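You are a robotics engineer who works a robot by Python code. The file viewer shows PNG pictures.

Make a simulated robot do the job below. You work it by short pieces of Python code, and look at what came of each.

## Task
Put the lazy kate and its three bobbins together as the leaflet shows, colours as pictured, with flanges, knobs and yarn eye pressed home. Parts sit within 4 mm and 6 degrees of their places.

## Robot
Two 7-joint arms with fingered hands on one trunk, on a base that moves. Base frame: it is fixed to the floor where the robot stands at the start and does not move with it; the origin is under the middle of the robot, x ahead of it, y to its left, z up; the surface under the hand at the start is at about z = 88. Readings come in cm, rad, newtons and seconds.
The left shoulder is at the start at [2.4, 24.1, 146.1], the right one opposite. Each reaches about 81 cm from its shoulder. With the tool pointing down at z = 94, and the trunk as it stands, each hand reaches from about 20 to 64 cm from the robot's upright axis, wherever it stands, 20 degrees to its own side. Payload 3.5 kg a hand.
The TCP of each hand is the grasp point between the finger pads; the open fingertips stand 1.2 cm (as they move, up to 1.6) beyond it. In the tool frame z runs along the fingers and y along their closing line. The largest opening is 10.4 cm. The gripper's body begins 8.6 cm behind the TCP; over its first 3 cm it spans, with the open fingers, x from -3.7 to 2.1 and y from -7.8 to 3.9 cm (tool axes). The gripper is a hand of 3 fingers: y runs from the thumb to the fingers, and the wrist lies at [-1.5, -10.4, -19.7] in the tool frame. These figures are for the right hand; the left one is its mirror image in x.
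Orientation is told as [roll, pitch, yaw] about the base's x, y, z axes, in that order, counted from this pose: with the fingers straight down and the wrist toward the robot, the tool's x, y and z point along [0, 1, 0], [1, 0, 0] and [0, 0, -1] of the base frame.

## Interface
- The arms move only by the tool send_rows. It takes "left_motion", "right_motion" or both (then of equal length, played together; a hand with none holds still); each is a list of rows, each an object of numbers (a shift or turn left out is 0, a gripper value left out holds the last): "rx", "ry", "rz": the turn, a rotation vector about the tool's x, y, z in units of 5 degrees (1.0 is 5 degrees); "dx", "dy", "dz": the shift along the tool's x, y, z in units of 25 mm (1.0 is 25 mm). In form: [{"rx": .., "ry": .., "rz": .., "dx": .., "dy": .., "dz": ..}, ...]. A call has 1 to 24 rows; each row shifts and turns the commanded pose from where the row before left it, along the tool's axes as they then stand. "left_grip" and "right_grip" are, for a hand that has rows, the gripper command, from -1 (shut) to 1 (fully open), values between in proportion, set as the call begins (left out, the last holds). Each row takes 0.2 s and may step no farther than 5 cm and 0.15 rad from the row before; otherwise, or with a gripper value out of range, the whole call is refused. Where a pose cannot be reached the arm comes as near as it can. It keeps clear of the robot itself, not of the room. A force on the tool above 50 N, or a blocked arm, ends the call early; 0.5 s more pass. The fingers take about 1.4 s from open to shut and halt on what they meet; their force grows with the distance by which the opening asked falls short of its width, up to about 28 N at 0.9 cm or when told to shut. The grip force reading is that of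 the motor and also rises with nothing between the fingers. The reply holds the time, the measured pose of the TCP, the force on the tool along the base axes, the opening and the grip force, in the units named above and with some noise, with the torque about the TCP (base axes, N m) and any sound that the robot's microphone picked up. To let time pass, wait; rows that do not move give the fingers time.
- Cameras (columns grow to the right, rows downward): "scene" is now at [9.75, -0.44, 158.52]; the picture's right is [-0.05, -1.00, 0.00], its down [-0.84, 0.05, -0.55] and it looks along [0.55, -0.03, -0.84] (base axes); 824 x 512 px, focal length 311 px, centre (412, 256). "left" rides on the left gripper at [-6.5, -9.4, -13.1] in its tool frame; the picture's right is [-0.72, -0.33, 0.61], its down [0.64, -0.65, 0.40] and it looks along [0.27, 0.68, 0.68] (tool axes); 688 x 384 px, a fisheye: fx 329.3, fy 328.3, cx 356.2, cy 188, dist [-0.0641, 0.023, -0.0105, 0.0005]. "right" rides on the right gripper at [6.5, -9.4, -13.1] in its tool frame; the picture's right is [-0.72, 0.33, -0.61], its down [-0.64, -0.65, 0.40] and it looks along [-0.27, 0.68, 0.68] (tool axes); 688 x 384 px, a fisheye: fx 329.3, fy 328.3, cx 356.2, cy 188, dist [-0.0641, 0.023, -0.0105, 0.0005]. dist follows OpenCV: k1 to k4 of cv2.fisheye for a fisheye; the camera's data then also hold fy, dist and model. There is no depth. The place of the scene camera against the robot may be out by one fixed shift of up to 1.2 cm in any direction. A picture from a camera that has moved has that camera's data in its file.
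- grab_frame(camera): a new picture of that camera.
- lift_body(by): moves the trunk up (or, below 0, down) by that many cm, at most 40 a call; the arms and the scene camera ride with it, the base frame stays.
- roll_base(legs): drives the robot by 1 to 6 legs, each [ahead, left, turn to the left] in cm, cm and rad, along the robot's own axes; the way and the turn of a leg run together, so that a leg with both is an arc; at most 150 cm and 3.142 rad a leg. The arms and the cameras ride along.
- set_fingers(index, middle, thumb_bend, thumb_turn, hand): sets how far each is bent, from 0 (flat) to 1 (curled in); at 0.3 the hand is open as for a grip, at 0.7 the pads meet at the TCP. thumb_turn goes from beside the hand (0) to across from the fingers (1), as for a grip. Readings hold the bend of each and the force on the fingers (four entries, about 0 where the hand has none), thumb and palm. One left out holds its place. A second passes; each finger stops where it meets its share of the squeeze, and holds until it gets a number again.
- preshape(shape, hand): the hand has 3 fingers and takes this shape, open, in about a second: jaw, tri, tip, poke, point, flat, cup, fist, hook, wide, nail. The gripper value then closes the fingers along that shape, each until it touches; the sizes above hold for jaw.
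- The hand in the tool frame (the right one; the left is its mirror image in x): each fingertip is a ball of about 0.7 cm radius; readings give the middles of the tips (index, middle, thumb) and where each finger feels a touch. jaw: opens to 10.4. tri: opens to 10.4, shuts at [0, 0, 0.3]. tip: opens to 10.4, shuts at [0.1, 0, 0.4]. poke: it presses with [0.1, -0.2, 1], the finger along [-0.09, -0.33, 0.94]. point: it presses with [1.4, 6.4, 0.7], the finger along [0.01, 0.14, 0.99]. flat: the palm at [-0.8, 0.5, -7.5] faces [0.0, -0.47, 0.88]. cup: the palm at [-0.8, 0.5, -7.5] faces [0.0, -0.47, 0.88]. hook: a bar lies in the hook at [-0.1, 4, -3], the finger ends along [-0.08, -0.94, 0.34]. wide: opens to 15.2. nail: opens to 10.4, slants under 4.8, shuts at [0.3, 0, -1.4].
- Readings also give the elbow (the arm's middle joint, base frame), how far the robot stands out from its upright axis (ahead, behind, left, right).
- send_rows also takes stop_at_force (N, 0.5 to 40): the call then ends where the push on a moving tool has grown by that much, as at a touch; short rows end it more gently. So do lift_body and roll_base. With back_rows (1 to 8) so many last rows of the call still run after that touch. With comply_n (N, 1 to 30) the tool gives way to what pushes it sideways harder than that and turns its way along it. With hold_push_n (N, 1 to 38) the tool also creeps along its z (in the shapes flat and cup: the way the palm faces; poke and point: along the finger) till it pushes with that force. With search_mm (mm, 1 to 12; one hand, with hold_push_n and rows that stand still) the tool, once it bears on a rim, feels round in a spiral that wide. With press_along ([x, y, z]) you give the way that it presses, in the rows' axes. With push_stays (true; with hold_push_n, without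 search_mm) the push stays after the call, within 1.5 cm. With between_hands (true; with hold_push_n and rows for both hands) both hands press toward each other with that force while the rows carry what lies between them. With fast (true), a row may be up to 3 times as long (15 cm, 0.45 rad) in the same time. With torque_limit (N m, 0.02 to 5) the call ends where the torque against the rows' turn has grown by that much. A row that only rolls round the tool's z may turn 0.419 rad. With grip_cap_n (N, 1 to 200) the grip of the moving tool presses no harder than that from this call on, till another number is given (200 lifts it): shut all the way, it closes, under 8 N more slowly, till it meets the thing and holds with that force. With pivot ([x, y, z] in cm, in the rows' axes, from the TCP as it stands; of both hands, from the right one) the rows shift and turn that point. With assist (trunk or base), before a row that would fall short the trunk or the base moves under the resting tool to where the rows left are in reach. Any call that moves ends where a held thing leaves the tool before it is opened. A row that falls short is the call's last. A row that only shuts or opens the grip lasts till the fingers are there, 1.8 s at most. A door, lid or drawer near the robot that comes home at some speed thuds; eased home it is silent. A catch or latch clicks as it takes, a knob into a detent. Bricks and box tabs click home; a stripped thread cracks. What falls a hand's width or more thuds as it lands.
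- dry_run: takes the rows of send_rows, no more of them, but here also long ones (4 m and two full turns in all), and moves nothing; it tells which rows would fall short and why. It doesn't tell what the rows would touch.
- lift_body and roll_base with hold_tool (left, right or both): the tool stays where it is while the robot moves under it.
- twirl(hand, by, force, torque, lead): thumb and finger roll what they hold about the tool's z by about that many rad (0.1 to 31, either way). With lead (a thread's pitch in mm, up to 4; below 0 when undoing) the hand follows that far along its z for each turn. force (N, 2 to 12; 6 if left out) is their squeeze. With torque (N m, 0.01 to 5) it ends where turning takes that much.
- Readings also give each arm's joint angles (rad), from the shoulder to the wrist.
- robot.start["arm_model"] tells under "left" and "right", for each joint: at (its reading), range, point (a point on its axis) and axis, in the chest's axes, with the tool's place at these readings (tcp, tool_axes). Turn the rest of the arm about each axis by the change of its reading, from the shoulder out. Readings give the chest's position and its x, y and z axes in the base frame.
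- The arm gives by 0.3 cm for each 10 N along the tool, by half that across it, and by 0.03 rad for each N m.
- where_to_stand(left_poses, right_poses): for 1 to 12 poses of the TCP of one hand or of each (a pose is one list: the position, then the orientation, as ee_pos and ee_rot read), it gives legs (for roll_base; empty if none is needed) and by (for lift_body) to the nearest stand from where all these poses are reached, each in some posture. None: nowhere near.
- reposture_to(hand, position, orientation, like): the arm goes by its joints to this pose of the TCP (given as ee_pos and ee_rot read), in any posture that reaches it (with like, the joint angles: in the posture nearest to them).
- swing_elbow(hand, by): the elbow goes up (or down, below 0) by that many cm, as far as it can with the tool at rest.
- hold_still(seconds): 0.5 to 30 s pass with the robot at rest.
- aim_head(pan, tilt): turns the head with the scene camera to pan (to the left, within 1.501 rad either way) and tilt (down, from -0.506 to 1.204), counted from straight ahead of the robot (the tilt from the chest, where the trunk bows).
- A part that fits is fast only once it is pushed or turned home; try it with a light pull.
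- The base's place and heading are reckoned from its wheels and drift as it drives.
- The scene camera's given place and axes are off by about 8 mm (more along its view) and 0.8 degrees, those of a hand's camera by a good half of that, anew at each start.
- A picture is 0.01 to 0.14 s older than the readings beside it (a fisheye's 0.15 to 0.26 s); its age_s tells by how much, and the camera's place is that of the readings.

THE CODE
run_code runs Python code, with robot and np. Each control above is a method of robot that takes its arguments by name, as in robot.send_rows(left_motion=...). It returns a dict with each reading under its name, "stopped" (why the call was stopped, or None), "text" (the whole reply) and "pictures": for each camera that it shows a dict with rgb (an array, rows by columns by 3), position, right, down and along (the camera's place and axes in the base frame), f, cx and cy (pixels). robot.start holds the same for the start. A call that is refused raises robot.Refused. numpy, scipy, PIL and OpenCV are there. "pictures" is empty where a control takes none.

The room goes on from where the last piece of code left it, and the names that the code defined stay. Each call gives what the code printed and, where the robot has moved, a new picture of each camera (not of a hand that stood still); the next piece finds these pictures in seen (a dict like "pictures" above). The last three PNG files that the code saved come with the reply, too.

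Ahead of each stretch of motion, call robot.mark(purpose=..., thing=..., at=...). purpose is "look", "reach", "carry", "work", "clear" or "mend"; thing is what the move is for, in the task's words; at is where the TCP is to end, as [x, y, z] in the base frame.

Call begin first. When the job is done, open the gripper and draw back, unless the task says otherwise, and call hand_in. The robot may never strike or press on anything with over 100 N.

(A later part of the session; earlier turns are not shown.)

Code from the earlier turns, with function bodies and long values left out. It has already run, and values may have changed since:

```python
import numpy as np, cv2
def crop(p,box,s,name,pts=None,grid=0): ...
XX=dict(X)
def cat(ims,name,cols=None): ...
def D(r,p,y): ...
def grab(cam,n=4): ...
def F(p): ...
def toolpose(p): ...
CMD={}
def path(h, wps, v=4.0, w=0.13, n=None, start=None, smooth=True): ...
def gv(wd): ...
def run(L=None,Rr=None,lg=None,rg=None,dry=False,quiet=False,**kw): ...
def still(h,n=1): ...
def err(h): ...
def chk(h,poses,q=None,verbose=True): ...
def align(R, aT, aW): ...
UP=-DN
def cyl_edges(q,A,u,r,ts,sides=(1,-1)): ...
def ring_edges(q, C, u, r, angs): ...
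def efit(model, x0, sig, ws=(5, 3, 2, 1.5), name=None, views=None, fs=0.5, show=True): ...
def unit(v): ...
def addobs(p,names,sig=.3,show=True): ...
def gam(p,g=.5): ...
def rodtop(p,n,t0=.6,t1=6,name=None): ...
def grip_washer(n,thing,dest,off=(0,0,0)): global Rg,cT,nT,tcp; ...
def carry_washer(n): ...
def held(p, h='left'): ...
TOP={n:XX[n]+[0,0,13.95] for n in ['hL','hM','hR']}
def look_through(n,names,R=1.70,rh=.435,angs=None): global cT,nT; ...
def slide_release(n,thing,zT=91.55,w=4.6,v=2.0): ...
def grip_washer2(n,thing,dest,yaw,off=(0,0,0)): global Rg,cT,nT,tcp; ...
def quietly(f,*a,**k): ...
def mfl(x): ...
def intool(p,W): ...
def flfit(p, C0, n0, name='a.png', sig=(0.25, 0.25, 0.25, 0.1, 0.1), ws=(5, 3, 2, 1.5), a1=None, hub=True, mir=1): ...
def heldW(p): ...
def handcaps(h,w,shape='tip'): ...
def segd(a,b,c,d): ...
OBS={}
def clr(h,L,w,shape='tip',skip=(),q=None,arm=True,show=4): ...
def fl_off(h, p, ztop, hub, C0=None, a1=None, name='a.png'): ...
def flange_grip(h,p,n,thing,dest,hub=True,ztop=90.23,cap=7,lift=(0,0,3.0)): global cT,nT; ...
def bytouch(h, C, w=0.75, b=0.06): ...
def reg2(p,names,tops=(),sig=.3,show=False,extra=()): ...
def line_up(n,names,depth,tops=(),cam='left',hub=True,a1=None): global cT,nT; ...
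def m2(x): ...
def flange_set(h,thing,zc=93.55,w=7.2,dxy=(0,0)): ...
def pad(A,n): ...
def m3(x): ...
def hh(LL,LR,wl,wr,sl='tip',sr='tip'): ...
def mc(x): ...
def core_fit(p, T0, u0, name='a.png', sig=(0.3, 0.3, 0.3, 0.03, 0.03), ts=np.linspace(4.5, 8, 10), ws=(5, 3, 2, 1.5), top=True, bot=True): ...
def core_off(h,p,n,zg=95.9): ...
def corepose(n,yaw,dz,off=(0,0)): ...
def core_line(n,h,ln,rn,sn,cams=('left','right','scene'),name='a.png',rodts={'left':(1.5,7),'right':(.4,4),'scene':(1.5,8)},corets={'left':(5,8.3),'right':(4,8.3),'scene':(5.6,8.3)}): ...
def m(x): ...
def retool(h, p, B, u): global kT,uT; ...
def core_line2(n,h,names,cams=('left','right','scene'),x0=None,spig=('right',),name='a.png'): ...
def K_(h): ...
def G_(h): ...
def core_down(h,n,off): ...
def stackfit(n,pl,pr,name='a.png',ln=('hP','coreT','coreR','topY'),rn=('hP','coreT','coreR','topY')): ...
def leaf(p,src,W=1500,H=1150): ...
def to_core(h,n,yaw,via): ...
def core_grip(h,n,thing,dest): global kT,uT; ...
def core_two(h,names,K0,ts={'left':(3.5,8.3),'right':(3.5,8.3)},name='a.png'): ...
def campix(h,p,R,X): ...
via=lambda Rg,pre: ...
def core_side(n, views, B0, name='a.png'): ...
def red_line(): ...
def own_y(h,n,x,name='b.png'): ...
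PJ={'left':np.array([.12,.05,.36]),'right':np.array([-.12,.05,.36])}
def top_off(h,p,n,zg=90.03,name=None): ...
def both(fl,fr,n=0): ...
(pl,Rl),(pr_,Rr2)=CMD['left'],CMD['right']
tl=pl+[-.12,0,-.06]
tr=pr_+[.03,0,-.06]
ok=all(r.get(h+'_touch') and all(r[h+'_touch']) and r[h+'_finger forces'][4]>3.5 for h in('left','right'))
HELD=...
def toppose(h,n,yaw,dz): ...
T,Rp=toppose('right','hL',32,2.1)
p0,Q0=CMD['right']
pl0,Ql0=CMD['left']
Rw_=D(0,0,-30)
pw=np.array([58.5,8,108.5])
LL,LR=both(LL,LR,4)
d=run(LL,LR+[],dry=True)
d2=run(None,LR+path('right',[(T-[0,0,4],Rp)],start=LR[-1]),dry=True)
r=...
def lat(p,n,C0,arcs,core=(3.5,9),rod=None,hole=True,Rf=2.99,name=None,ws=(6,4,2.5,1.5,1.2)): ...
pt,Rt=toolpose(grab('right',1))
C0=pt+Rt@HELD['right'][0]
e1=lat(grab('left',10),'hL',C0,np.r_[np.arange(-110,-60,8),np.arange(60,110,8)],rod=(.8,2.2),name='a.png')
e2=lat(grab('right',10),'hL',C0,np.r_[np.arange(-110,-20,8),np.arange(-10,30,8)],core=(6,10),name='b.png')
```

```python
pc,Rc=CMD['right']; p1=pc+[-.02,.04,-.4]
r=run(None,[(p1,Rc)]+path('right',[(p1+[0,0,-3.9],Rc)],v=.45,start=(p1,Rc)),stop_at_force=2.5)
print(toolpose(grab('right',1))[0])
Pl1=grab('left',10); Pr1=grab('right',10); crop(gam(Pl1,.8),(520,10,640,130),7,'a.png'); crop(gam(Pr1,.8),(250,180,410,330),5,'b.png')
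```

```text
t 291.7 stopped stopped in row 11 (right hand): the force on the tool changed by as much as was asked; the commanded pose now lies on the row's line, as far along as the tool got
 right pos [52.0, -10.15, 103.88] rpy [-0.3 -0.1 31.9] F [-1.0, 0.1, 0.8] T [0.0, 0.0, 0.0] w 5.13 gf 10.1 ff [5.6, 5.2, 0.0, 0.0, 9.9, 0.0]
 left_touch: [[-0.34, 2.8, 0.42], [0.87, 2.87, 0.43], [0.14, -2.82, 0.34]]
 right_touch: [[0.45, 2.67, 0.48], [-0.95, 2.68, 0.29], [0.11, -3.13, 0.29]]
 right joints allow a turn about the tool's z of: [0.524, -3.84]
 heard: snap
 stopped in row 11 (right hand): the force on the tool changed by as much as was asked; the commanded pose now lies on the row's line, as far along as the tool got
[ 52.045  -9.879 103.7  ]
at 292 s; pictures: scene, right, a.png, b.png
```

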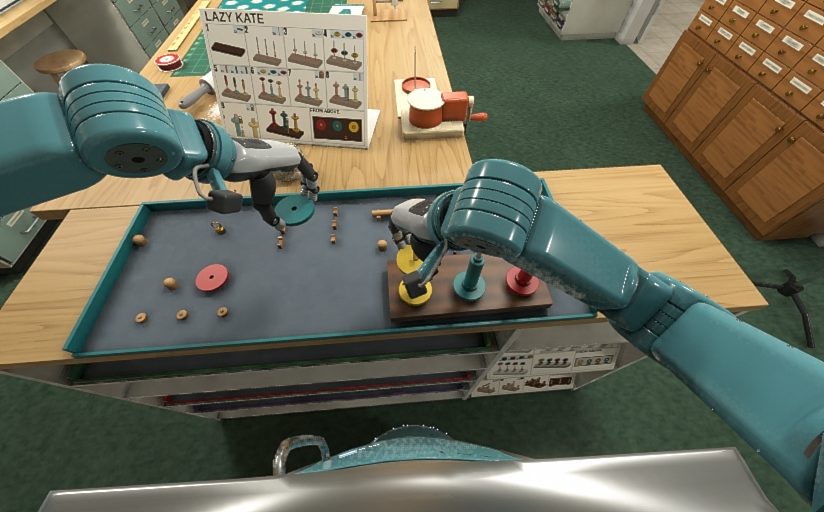

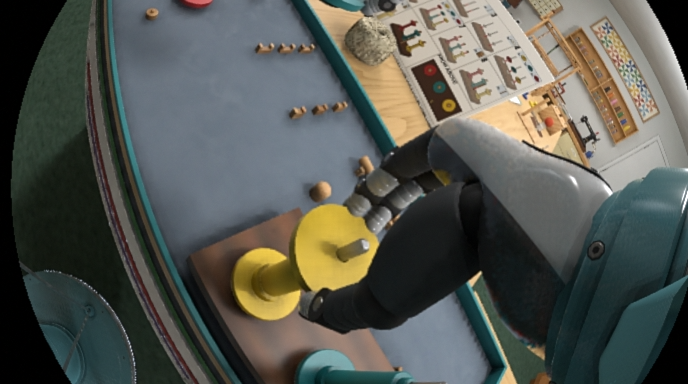

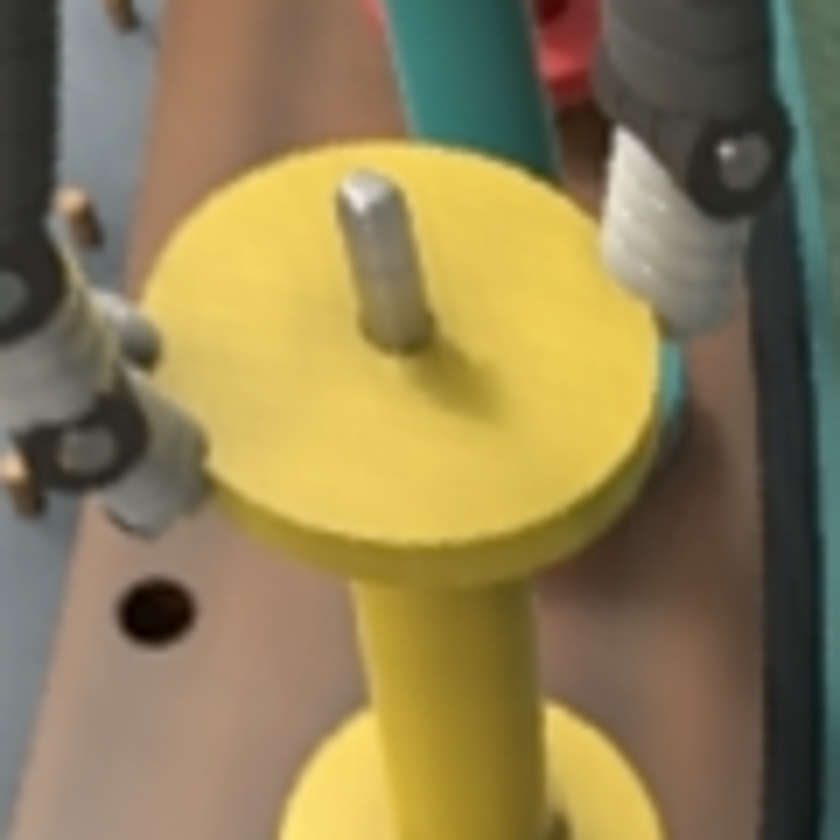

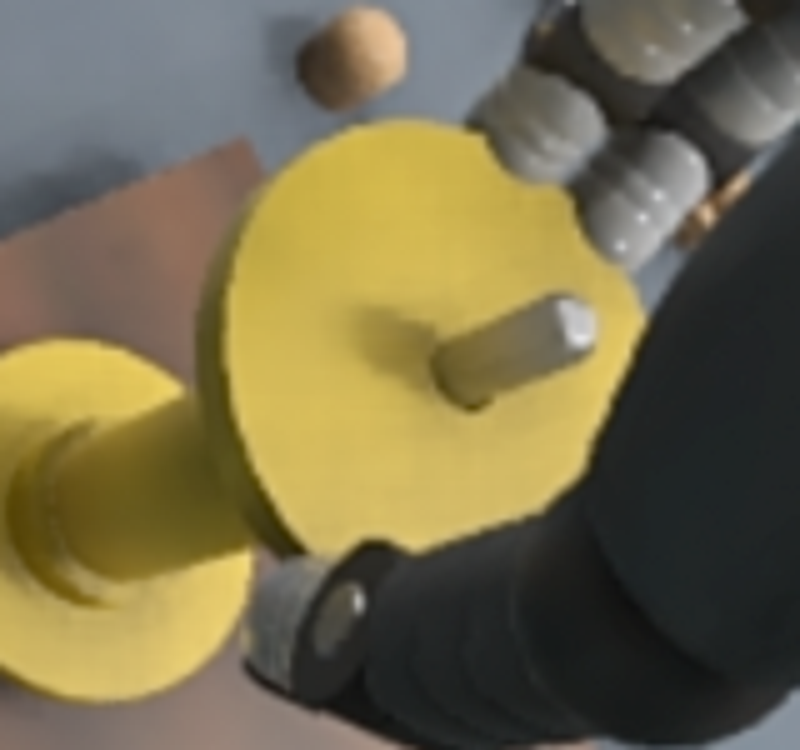

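```python
pc,Rc=CMD['right']; robot.mark(purpose='work',thing='yellow top flange',at=list(pc))
r=run(None,[(pc+[0,0,.35],Rc)]+[(pc+[0,0,.65],Rc)]*3)
Pl2=grab('left',10); cat([crop(gam(p,.8),(535,20,635,175),6,None) for p in(Pl1,Pl2)],'a.png')
```

```text
t 292.5 stopped None
 right pos [52.27, -10.16, 104.27] rpy [-0.3 -0.1 31.9] F [-1.0, -0.3, -0.5] T [0.01, 0.02, 0.01] w 5.06 gf 9.8 ff [5.5, 5.1, 0.1, 0.0, 9.5, 0.0]
 left_mean force: [0.72, -0.31, 0.24]
 left_touch: [[-0.4, 2.84, 0.37], [0.98, 2.69, 0.5], [0.13, -2.85, 0.25]]
 right_mean force: [0.46, 0.02, -0.41]
 right_touch: [[0.37, 2.65, 0.39], [-0.84, 2.7, 0.37], [0.01, -3.12, 0.26]]
 right joints allow a turn about the tool's z of: [0.349, -3.84]
at 293 s; pictures: scene, right, a.png
```

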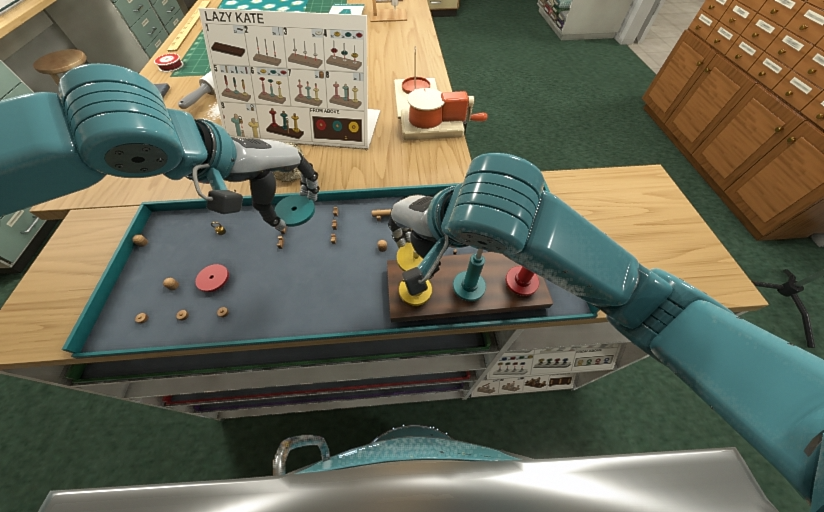

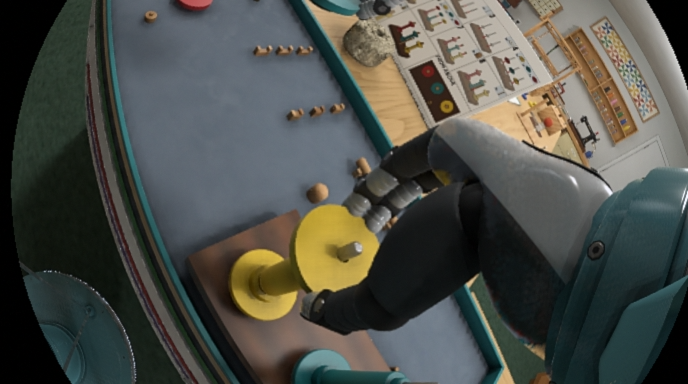

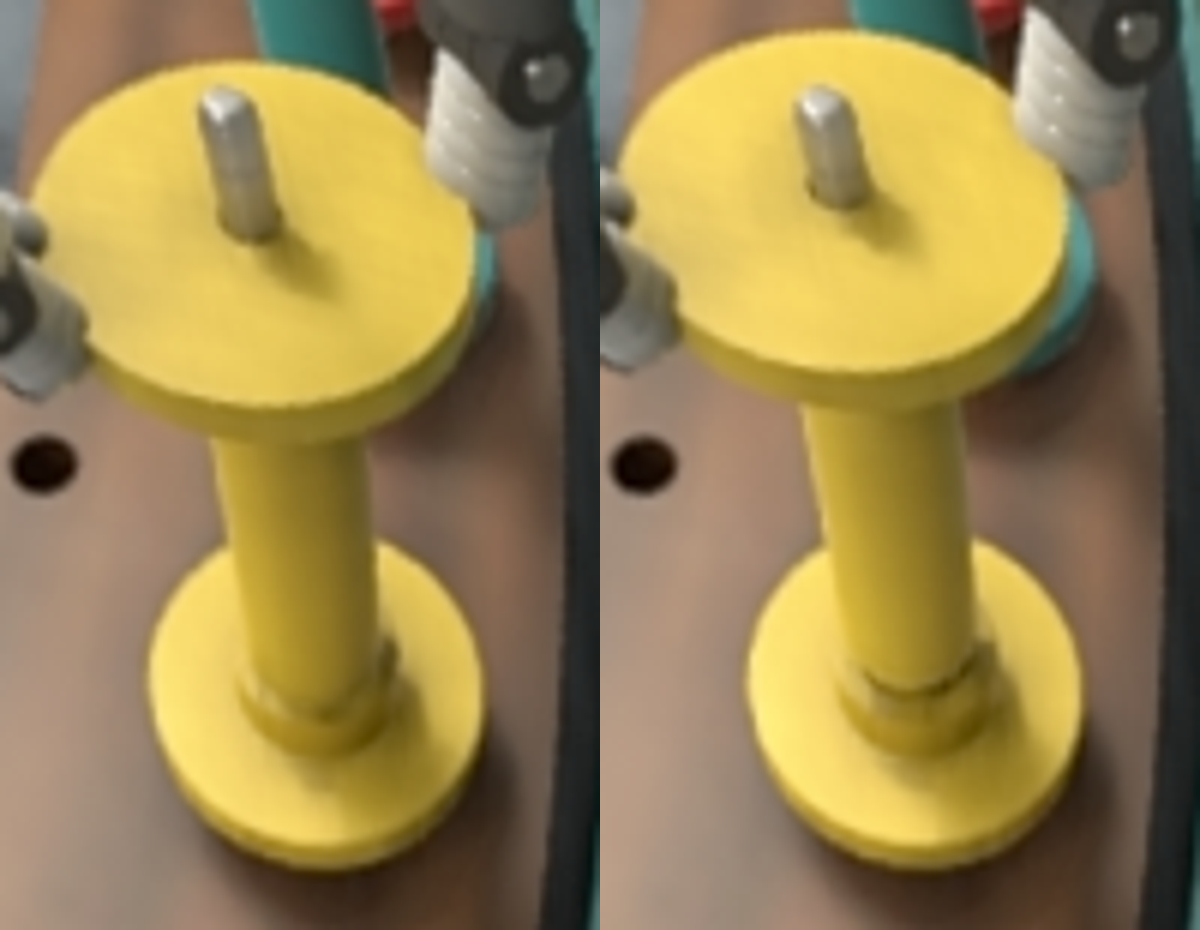

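```python
pc,Rc=CMD['right']
r=run(None,path('right',[(pc-[0,0,1.1],Rc)],v=.37),stop_at_force=2.5); print(toolpose(grab('right',1))[0])
OBS['tL']=(np.r_[XX['hL'][:2],103.3],np.r_[XX['hL'][:2],103.4],.5)
def discobs(n,z):
    for k,a in enumerate(np.radians(np.arange(0,180,30))): e=2.6*np.array([np.cos(a),np.sin(a),0]); OBS['t%s%d'%(n,k)]=(np.r_[XX[n][:2],z]-e,np.r_[XX[n][:2],z]+e,.45)
OBS.pop('tL'); discobs('hL',103.45)
p0,Q0=CMD['right']; pl0,Ql0=CMD['left']
Rv=D(26,0,40); pv=np.array([61,-44,108.]); print(campix('right',pv,Rv,[TOP['hL']+[0,0,3],TOP['hM']+[0,0,3],TOP['hR'],XX['hP']]).tolist())
LR=path('right',[(p0+[0,0,3.2],Q0),(p0+[1.5,-3.5,6],Q0),([57,-28,110],D(14,0,36)),(pv,Rv)],v=4.4)
T,Rp=toppose('left','hM',-34,2.1)
LL=[(pl0,Ql0)]*4+path('left',[([56.5,-4,110],Ql0),(T+[.9,4,1.3],Rp),(T,Rp)],v=3.8)
LL,LR=both(LL,LR,4); hh(LL,LR,5.2,7.3,'jaw','jaw'); clr('right',LR[1:],7.3,'jaw'); clr('left',LL,5.2,'jaw')
print(np.round([p for p,_ in LL],1)[4:-4])
d=run(LL,LR,dry=True)
```

```text
t 293.9 stopped stopped in row 4 (right hand): the force on the tool changed by as much as was asked; the commanded pose now lies on the row's line, as far along as the tool got
 right pos [52.11, -10.03, 103.79] rpy [-0.3 -0.1 31.9] F [-0.3, -0.1, 0.1] T [0.02, -0.02, -0.01] w 5.09 gf 10.3 ff [5.8, 4.7, 0.1, 0.1, 9.3, 0.1]
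 left_touch: [[-0.37, 2.8, 0.42], [1.05, 2.77, 0.4], [0.09, -2.94, 0.29]]
 right_touch: [[0.52, 2.72, 0.38], [-0.83, 2.71, 0.46], [0.1, -3.08, 0.29]]
 right joints allow a turn about the tool's z of: [0.524, -3.84]
 stopped in row 4 (right hand): the force on the tool changed by as much as was asked; the commanded pose now lies on the row's line, as far along as the tool got
[ 52.038 -10.054 103.75 ]
[[152.0, 28.0], [157.0, 60.0], [175.0, 146.0], [209.0, 141.0]]
hands (11.8, 'idx', 'idx', 0)
right 16 [((3.3, 'thb2', 4), 'rodhR'), ((3.5, 'thb2', 1), 'rodhM'), ((4.7, 'idx2', 0), 'rodhL'), ((4.7, 'idx2', 0), 'thL0')]
left 17 [((2.5, 'idx2', 12), 'rodhM'), ((2.5, 'thb2', 9), 'rodhL'), ((4.2, 'thb2', 10), 'thL2'), ((4.2, 'thb2', 10), 'thL3')]
[[ 58.2   6.  108.9]
 [ 57.7   2.5 109.5]
 [ 57.   -1.1 109.9]
 [ 56.4  -4.7 110. ]
 [ 55.6  -8.2 109.9]
 [ 54.7 -11.8 109.6]
 [ 53.8 -15.3 109.2]
 [ 53.1 -18.7 108.3]
 [ 52.7 -20.3 107.7]]
dry 17 every row is in reach
left fingertips at the last pose, as now bent (base frame): [[55.0, -22.4, 107.5], [56.0, -21.0, 107.5], [49.8, -18.2, 107.6]]
right fingertips at the last pose, as now bent (base frame): [[63.0, -41.6, 107.8], [63.9, -42.6, 107.1], [58.2, -46.3, 107.6]]
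at 294 s; pictures: scene, right
```

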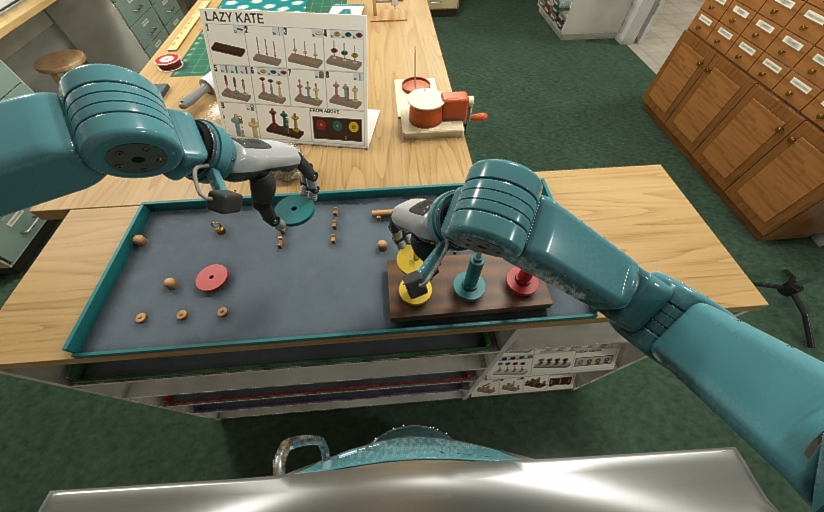

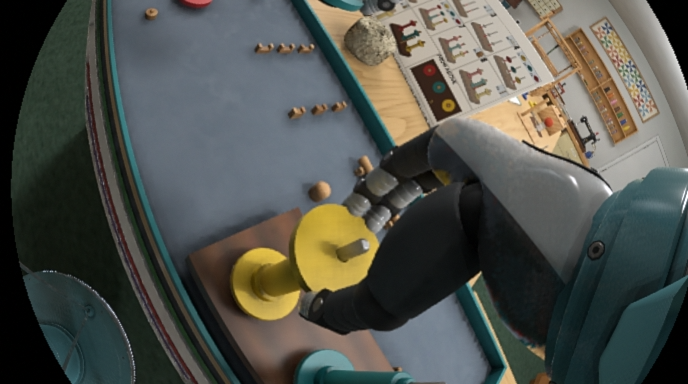

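```python
robot.mark(purpose='clear',thing='yellow top flange',at=list(pv))
r=run(None,still('right',1),rg=gv(7.0),quiet=True); print(r.get('right_touch'),r['right_gripper_width'])
if not r.get('right_touch'):
    robot.mark(purpose='carry',thing='teal top flange',at=[T[0],T[1],103.8])
    r=run(LL,LR); print(err('left'),r['right_joint angles'],r['left_joint angles'])
    pt,Rt=toolpose(grab('left',1)); C0=pt+Rt@HELD['left'][0]; print(C0-TOP['hM'])
    e1=lat(grab('right',10),'hM',C0,np.r_[np.arange(-60,60,8)],rod=(1.2,2.2),name='a.png')
    e2=lat(grab('left',10),'hM',C0,np.r_[np.arange(20,110,8),np.arange(-30,10,8)],core=(6,10),name='b.png')
    o2=np.linalg.solve([e1[0],e2[0]],[e1[1],e2[1]]); print(o2)
```

```text
None 6.85
t 298.5 stopped None
 left pos [52.61, -19.88, 107.7] rpy [  0.   -0.3 -33.7] F [0.3, -0.4, -1.4] T [-0.02, 0.01, 0.0] w 5.07 gf 10.3 ff [6.2, 3.6, 0.0, 0.0, 9.2, 0.1]
 right pos [61.07, -44.16, 107.98] rpy [26.3  0.1 40. ] F [-0.5, 0.1, -0.5] T [0.01, 0.0, -0.04] w 6.85 gf 0.1 ff [0.0, 0.1, 0.1, 0.0, 0.1, 0.0]
 left_mean force: [0.36, -0.23, -0.09]
 left_touch: [[-0.35, 2.8, 0.32], [0.97, 2.79, 0.42], [0.18, -2.89, 0.32]]
 right_mean force: [-0.21, 0.24, 0.05]
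 left joints allow a turn about the tool's z of: [2.269, -1.396]
 right joints allow a turn about the tool's z of: [3.142, -0.873]
(array([0.06 , 0.367, 0.02 ]), array([-0.14, -0.11,  0.31])) [0.735, 0.96, -0.26, 1.388, 1.688, -1.578, -0.375] [1.508, 0.068, -1.52, 1.859, 0.86, -1.388, 1.189]
[0.059 0.368 2.12 ]
fit [-0.147 -0.028 -0.131 -0.019 -0.005] sd [0.029 0.02  0.033 0.072 0.01 ] med px 0.22 n 69
right n [-0.999 -0.037] lateral -0.09
fit [ 0.011  0.02  -0.1   -0.132  0.   ] sd [0.009 0.012 0.063 0.047 0.003] med px 0.16 n 59
left n [-0.014  1.   ] lateral 0.477
[0.072 0.478]
at 299 s; pictures: scene, right, left, a.png, b.png
```

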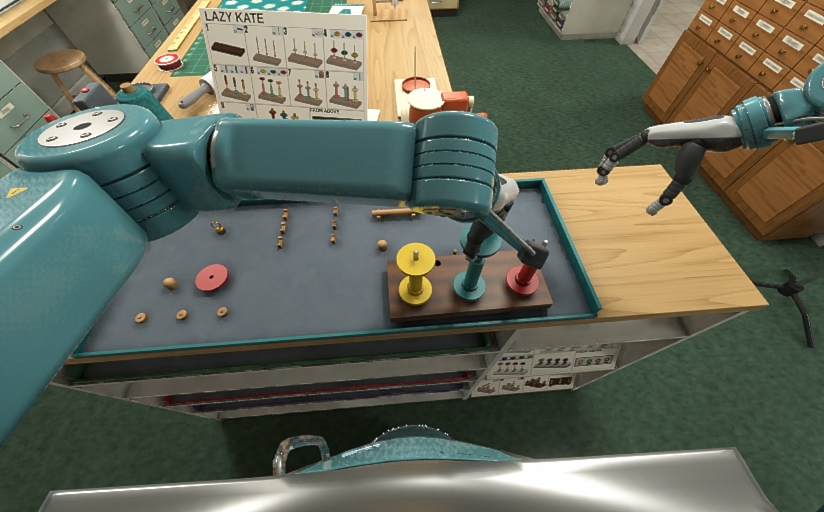

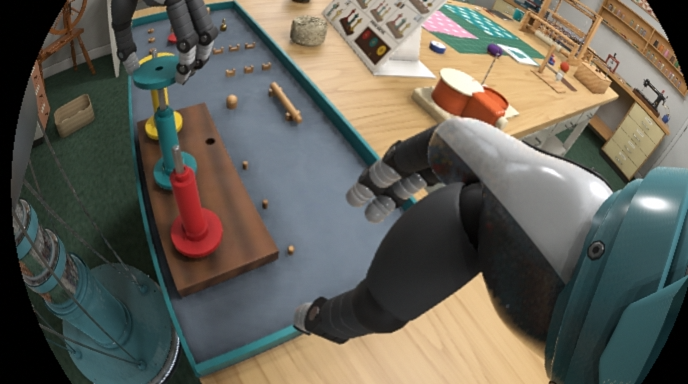

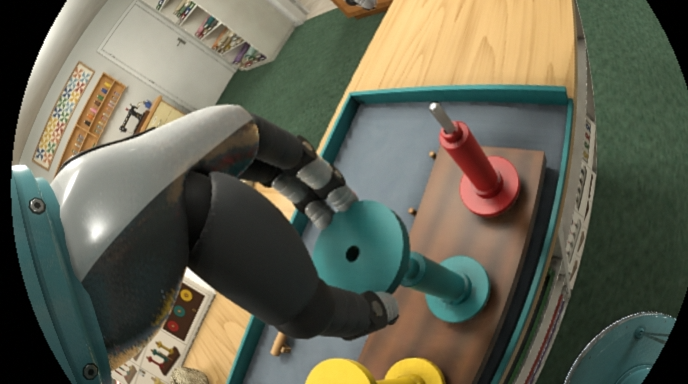

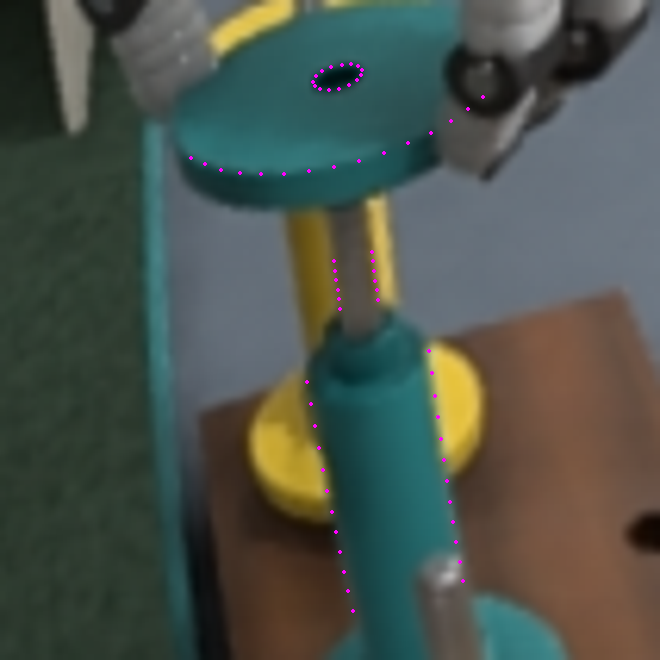

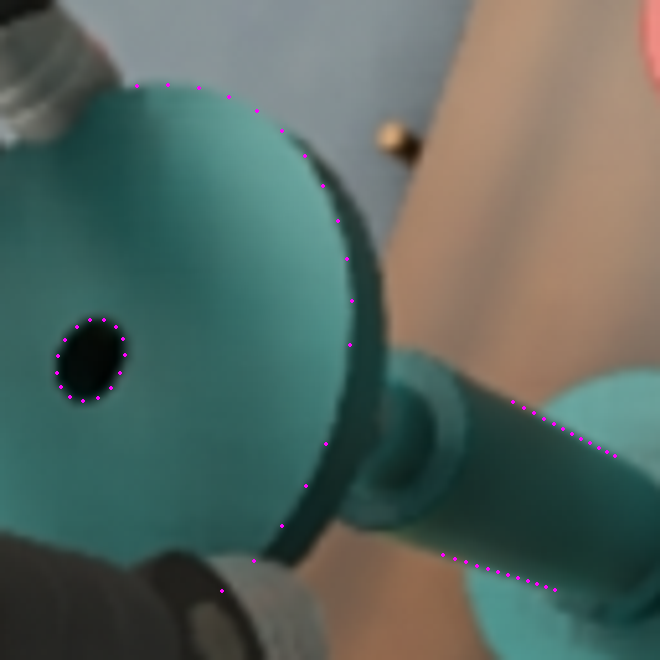

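```python
def top_meas(n,h='left',core_r=(3.5,7.5),rod=(1.6,2.3),arcs=np.arange(-60,40,8)):
    pt,Rt=toolpose(grab(h,1)); C0=pt+Rt@HELD[h][0]; print(C0-TOP[n])
    e1=lat(grab('right',10),n,C0,arcs,core=core_r,rod=rod,name='a.png')
    e2=lat(grab('left',10),n,C0,np.r_[np.arange(20,110,8),np.arange(-30,10,8)],core=(6.5,10),name='b.png')
    o=np.linalg.solve([e1[0],e2[0]],[e1[1],e2[1]]); print('off',o); return o
pc,Rc=CMD['left']; p1=pc+[-.05,-.4,-.15]
r=run([(p1,Rc),(p1-[0,0,.35],Rc)]+[(p1-[0,0,.7],Rc)]*4,quiet=True); print(r['stopped'],err('left'),r['left_wrist_force'])
o2=top_meas('hM')
```

```text
None (array([-0.031,  0.301,  0.169]), array([-0.15, -0.11,  0.24])) [-0.4, -0.3, 0.5]
[-0.082 -0.099  1.419]
fit [-0.252 -0.072 -0.136 -0.008 -0.004] sd [0.033 0.019 0.033 0.072 0.009] med px 0.20 n 68
right n [-0.999 -0.037] lateral -0.03
fit [ 0.011  0.019 -0.006 -0.038  0.001] sd [0.009 0.012 0.084 0.063 0.003] med px 0.18 n 60
left n [-0.054  0.999] lateral -0.076
off [ 0.033 -0.075]
at 300 s; pictures: scene, left, a.png, b.png
```

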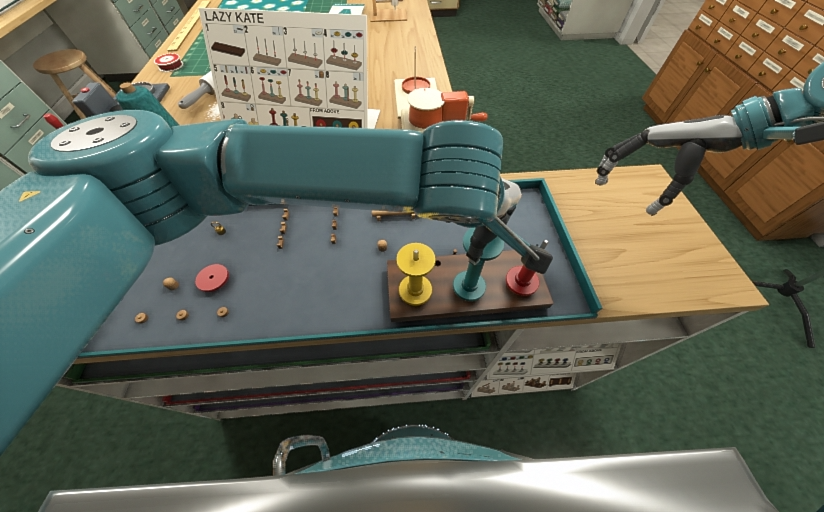

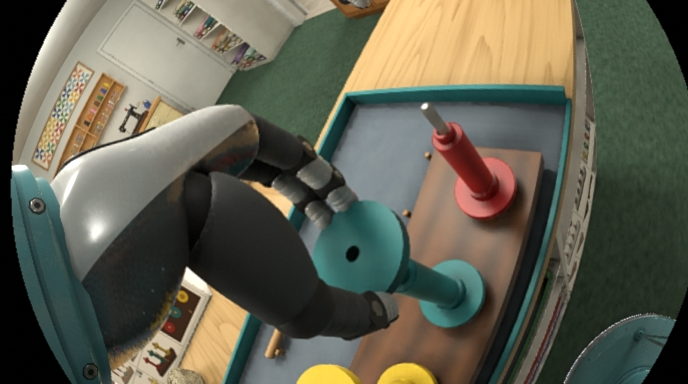

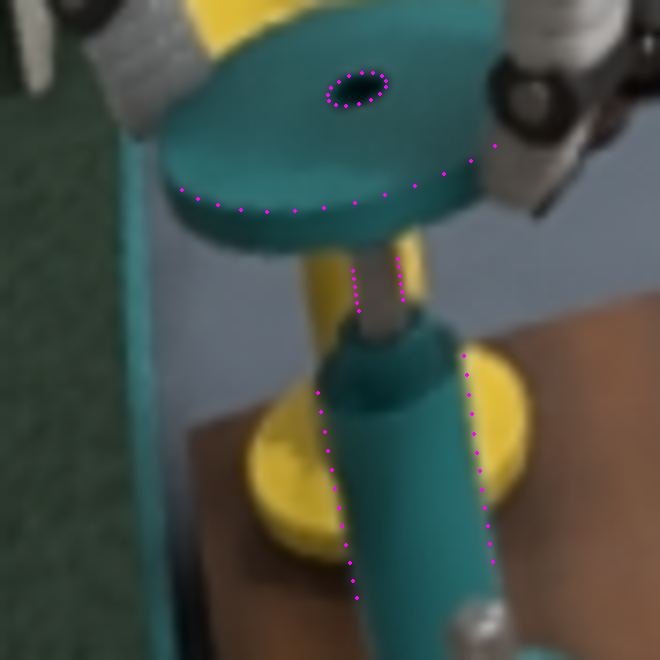

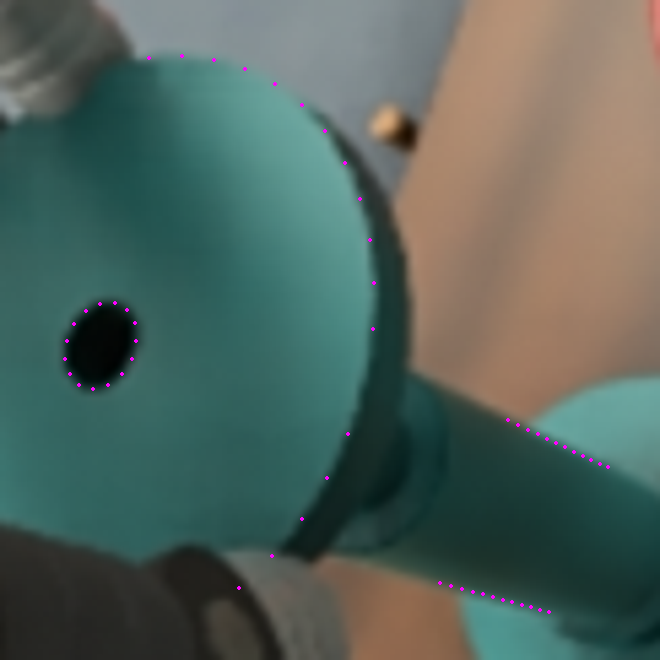

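```python
pc,Rc=CMD['left']; p1=pc+[-.02,.08,-.3]
robot.mark(purpose='work',thing='teal top flange',at=[p1[0],p1[1],103.8])
r=run([(p1,Rc)]+path('left',[(np.r_[p1[:2],103.05],Rc)],v=.45,start=(p1,Rc)),stop_at_force=3.0)
print(toolpose(grab('left',1))[0])
crop(gam(grab('right',10),.8),(110,50,220,200),6,'a.png'); crop(gam(grab('left',10),.8),(290,180,490,340),4,'b.png')
```

```text
t 302.4 stopped stopped in row 10 (left hand): the force on the tool changed by as much as was asked; the commanded pose now lies on the row's line, as far along as the tool got
 left pos [52.66, -20.46, 103.88] rpy [  0.   -0.2 -33.7] F [-0.3, 0.4, 1.4] T [0.02, 0.02, 0.04] w 5.1 gf 9.7 ff [6.2, 3.9, 0.1, 0.1, 9.5, 0.0]
 left_touch: [[-0.36, 2.73, 0.41], [1.08, 2.85, 0.36], [0.08, -2.86, 0.26]]
 left joints allow a turn about the tool's z of: [2.269, -1.222]
 heard: snap
 stopped in row 10 (left hand): the force on the tool changed by as much as was asked; the commanded pose now lies on the row's line, as far along as the tool got
[ 52.617 -20.408 103.736]
at 302 s; pictures: scene, left, a.png, b.png
```

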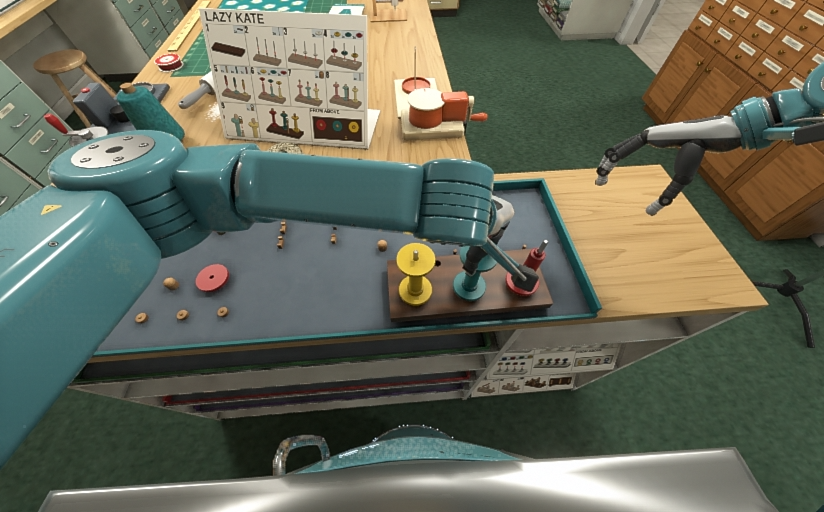

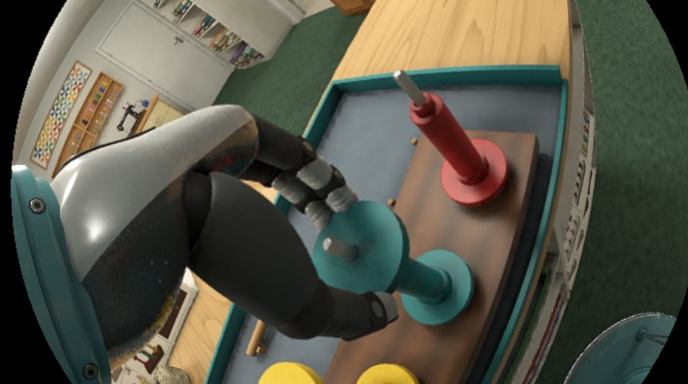

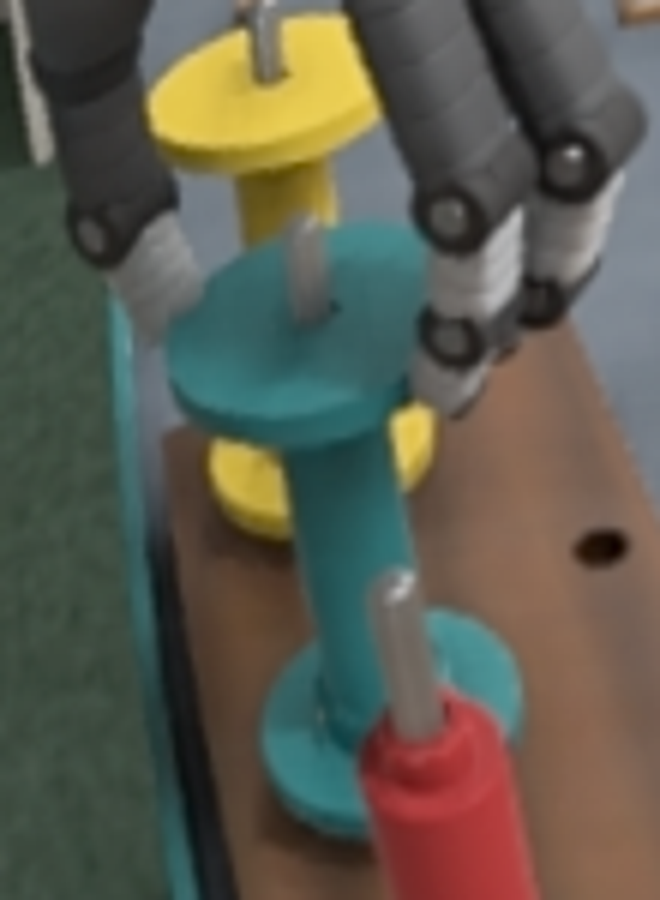

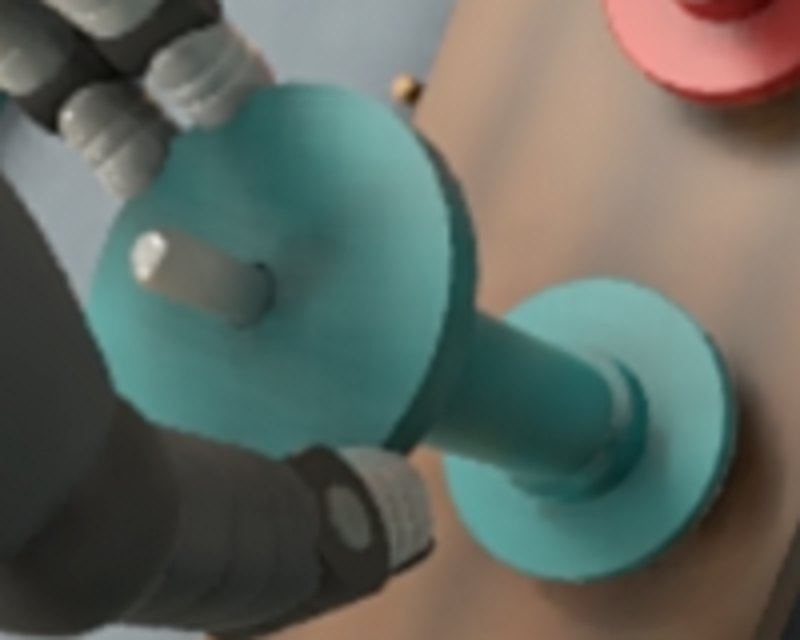

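```python
discobs('hM',103.4)
p0,Q0=CMD['left']
ps=grab('scene',8); addobs(ps,['topR'])
for yl in(-15,0):
    Rl_=D(0,0,yl); preL=np.r_[XX['topR'][:2],92.7]-Rl_@PJ['left']
    LL=path('left',[(p0+[0,0,3.2],Q0),(p0+[1.0,3.5,5.8],Q0),([55.5,-5,109],D(0,0,-28)),([56.8,20,100],Rl_),(preL+[0,-1.2,2.2],Rl_),(preL,Rl_)],v=4.6); LL+=[LL[-1]]*3
    clr('left',LL[1:]+[(preL-[0,0,2.7],Rl_)],7.3,'jaw'); d,s=quietly(run,LL+[(preL-[0,0,2.7],Rl_)],dry=True); print(s[:80]); o,s2=quietly(chk,'left',LL); print(s2.splitlines()[-1],o)
    if 'every row' in s: break
if 'every row' in s:
    robot.mark(purpose='clear',thing='teal top flange',at=list(p0+[1,3.5,5.8]))
    r=run(still('left',1),lg=gv(7.3),quiet=True); print(r.get('left_touch'),r['left_gripper_width'])
    robot.mark(purpose='reach',thing='red top flange',at=list(preL-[0,0,2.65]))
    r=run(LL); print(err('left'),r['left_joint angles'])
    dl=top_off('left',grab('left',8),'topR',name='a.png')
```

```text
scene topR [-0.02 -0.05] 0.4 0.012 48
left 17 [((2.7, 'thb2', 1), 'rodhL'), ((4.3, 'idx2', 0), 'rodhM'), ((4.3, 'thb2', 2), 'thL3'), ((4.4, 'thb2', 1), 'thL0')]
dry 18 every row is in reach
left fingertips at the last pose, as now bent (base
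[57.1 30.4 93.1] [  0.   0. -15.] err 0.00 mg 0.69 [ 0.68  1.31 -1.02  1.82  1.07 -0.64  0.31] elbow [ 23.  44. 122.] (np.float64(4.86794171409802e-14), np.float64(0.29042980131137197))
None 7.17
t 307.2 stopped None
 left pos [57.07, 30.2, 92.88] rpy [ -0.1   0.3 -15.2] F [0.5, 0.9, 0.0] T [0.04, 0.01, 0.02] w 7.22 gf 0.1 ff [0.1, 0.1, 0.0, 0.1, 0.0, 0.0]
 left_mean force: [-0.14, -0.05, -0.18]
 right_mean force: [0.04, -0.01, -0.22]
 left joints allow a turn about the tool's z of: [0.0, -2.793]
(array([ 0.083, -0.131, -0.105]), array([ 0.18,  0.36, -0.11])) [1.154, 1.342, -1.576, 1.82, 1.058, -0.529, 0.422]
fit [ 0.218  0.05   2.629 -0.001  0.001] sd [0.019 0.034 0.053 0.005 0.005] med px 0.12 n 56
left offset [ 0.018  0.108 -2.564] by size [-0.006 -0.006  0.001]
at 307 s; pictures: scene, left, a.png
```

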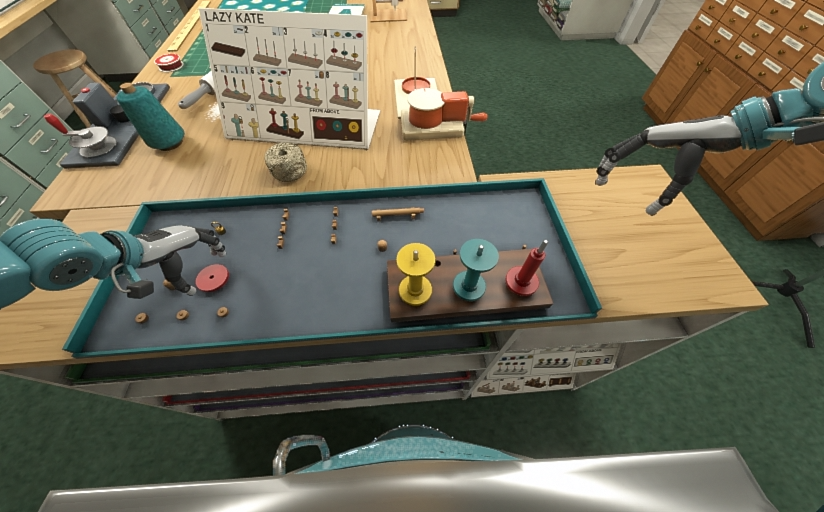

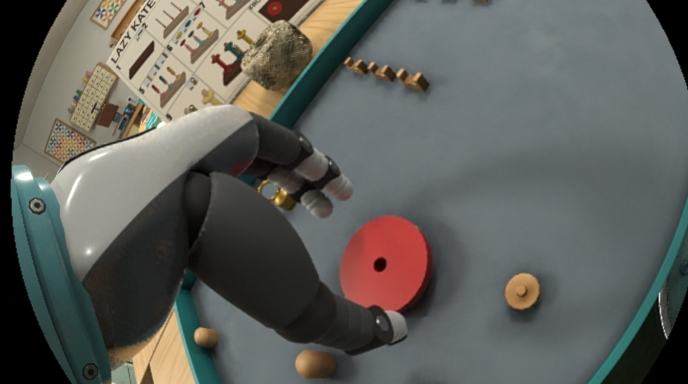

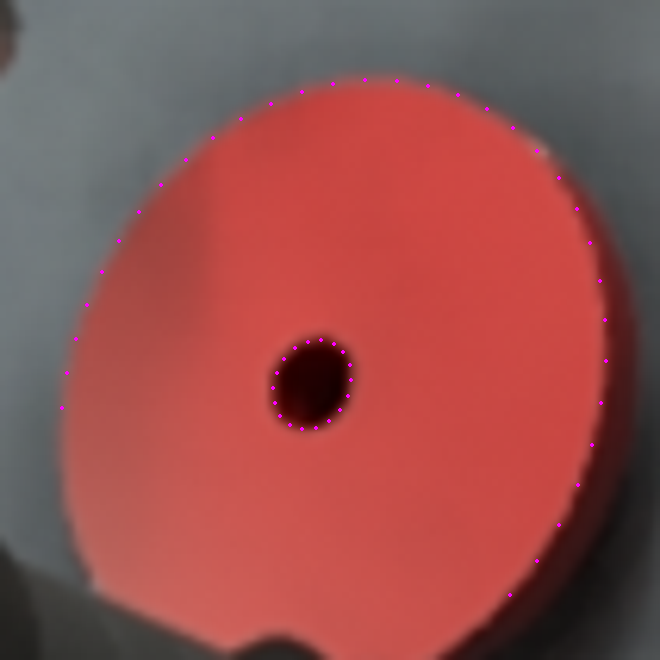

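```python
pl,Rl=CMD['left']; tl=pl+dl*[.8,.6,1]+[0,0,-.03]
L=path('left',[(tl+[0,0,1.4],Rl),(tl,Rl)],v=1.2); d=run(L,dry=True)
r=run(L+[L[-1]]*3,quiet=True); print(r['stopped'],r.get('left_touch'))
dl=top_off('left',grab('left',8),'topR',name='a.png')
if not r.get('left_touch') and np.linalg.norm(dl)<.4:
    if np.linalg.norm(dl)>.15: tl=tl+.8*dl; run([(tl,Rl)],quiet=True)
    r=run(still('left',2),lg=-1,grip_cap_n=7.5); print(r['left_fingertips'])
    if all(r.get('left_touch') or [0]) and r['left_finger forces'][4]>3.5:
        robot.mark(purpose='carry',thing='red top flange',at=[53.66,-30.02,103.8])
        L=path('left',[(tl+[0,-.3,3],Rl)],v=1.0); r=run(L+[L[-1]],grip_cap_n=10); print(r['left_fingertips'])
        n0=Rl.T@UP; C,nn=flfit(grab('left',8),np.array([.15,.03,.1]),n0,name='a.png',hub=False,a1=np.r_[np.arange(-48,-30,6),np.arange(22,165,7)]); HELD['left']=(C,n0); print(C,Rl@nn)
```

```text
dry 4 every row is in reach
left fingertips at the last pose, as now bent (base frame): [[60.9, 28.8, 90.1], [61.5, 30.4, 90.1], [52.6, 31.6, 90.2]]
None None
fit [ 0.114  0.081  0.163 -0.001  0.   ] sd [0.018 0.034 0.044 0.004 0.004] med px 0.13 n 56
left offset [ 0.034 -0.013 -0.101] by size [-0.005 -0.002  0.004]
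t 310.2 stopped None
 left pos [56.99, 30.39, 90.46] rpy [  0.    0.3 -15.1] F [-0.3, 0.8, 0.3] T [0.0, -0.01, 0.0] w 5.19 gf 7.0 ff [4.4, 2.6, 0.1, 0.0, 6.8, 0.1]
 left_mean force: [-0.07, -0.17, -0.1]
 left_touch: [[-0.4, 2.93, 0.44], [0.98, 2.76, 0.47], [0.16, -2.98, 0.26]]
 right_mean force: [0.01, -0.14, -0.01]
 left joints allow a turn about the tool's z of: [0.0, -2.967]
[[-0.61, 3.31, 0.41], [1.14, 3.31, 0.42], [0.0, -3.35, 0.3]]
t 311.6 stopped None
 left pos [56.91, 29.94, 93.59] rpy [  0.    0.3 -15.1] F [-1.1, -0.8, 0.4] T [0.0, -0.01, 0.05] w 5.09 gf 9.9 ff [5.9, 3.7, 0.1, 0.1, 9.6, 0.0]
 left_touch: [[-0.43, 2.82, 0.38], [0.98, 2.7, 0.42], [-0.01, -2.88, 0.27]]
 left joints allow a turn about the tool's z of: [0.0, -2.793]
[[-0.61, 3.31, 0.41], [1.17, 3.21, 0.47], [0.0, -3.35, 0.3]]
fit [ 0.222  0.056  0.182  0.014 -0.   ] sd [0.031 0.051 0.07  0.01  0.012] med px 0.14 n 46
[0.222 0.056 0.182] [-0.004 -0.014  1.   ]
at 312 s; pictures: scene, left, a.png
```

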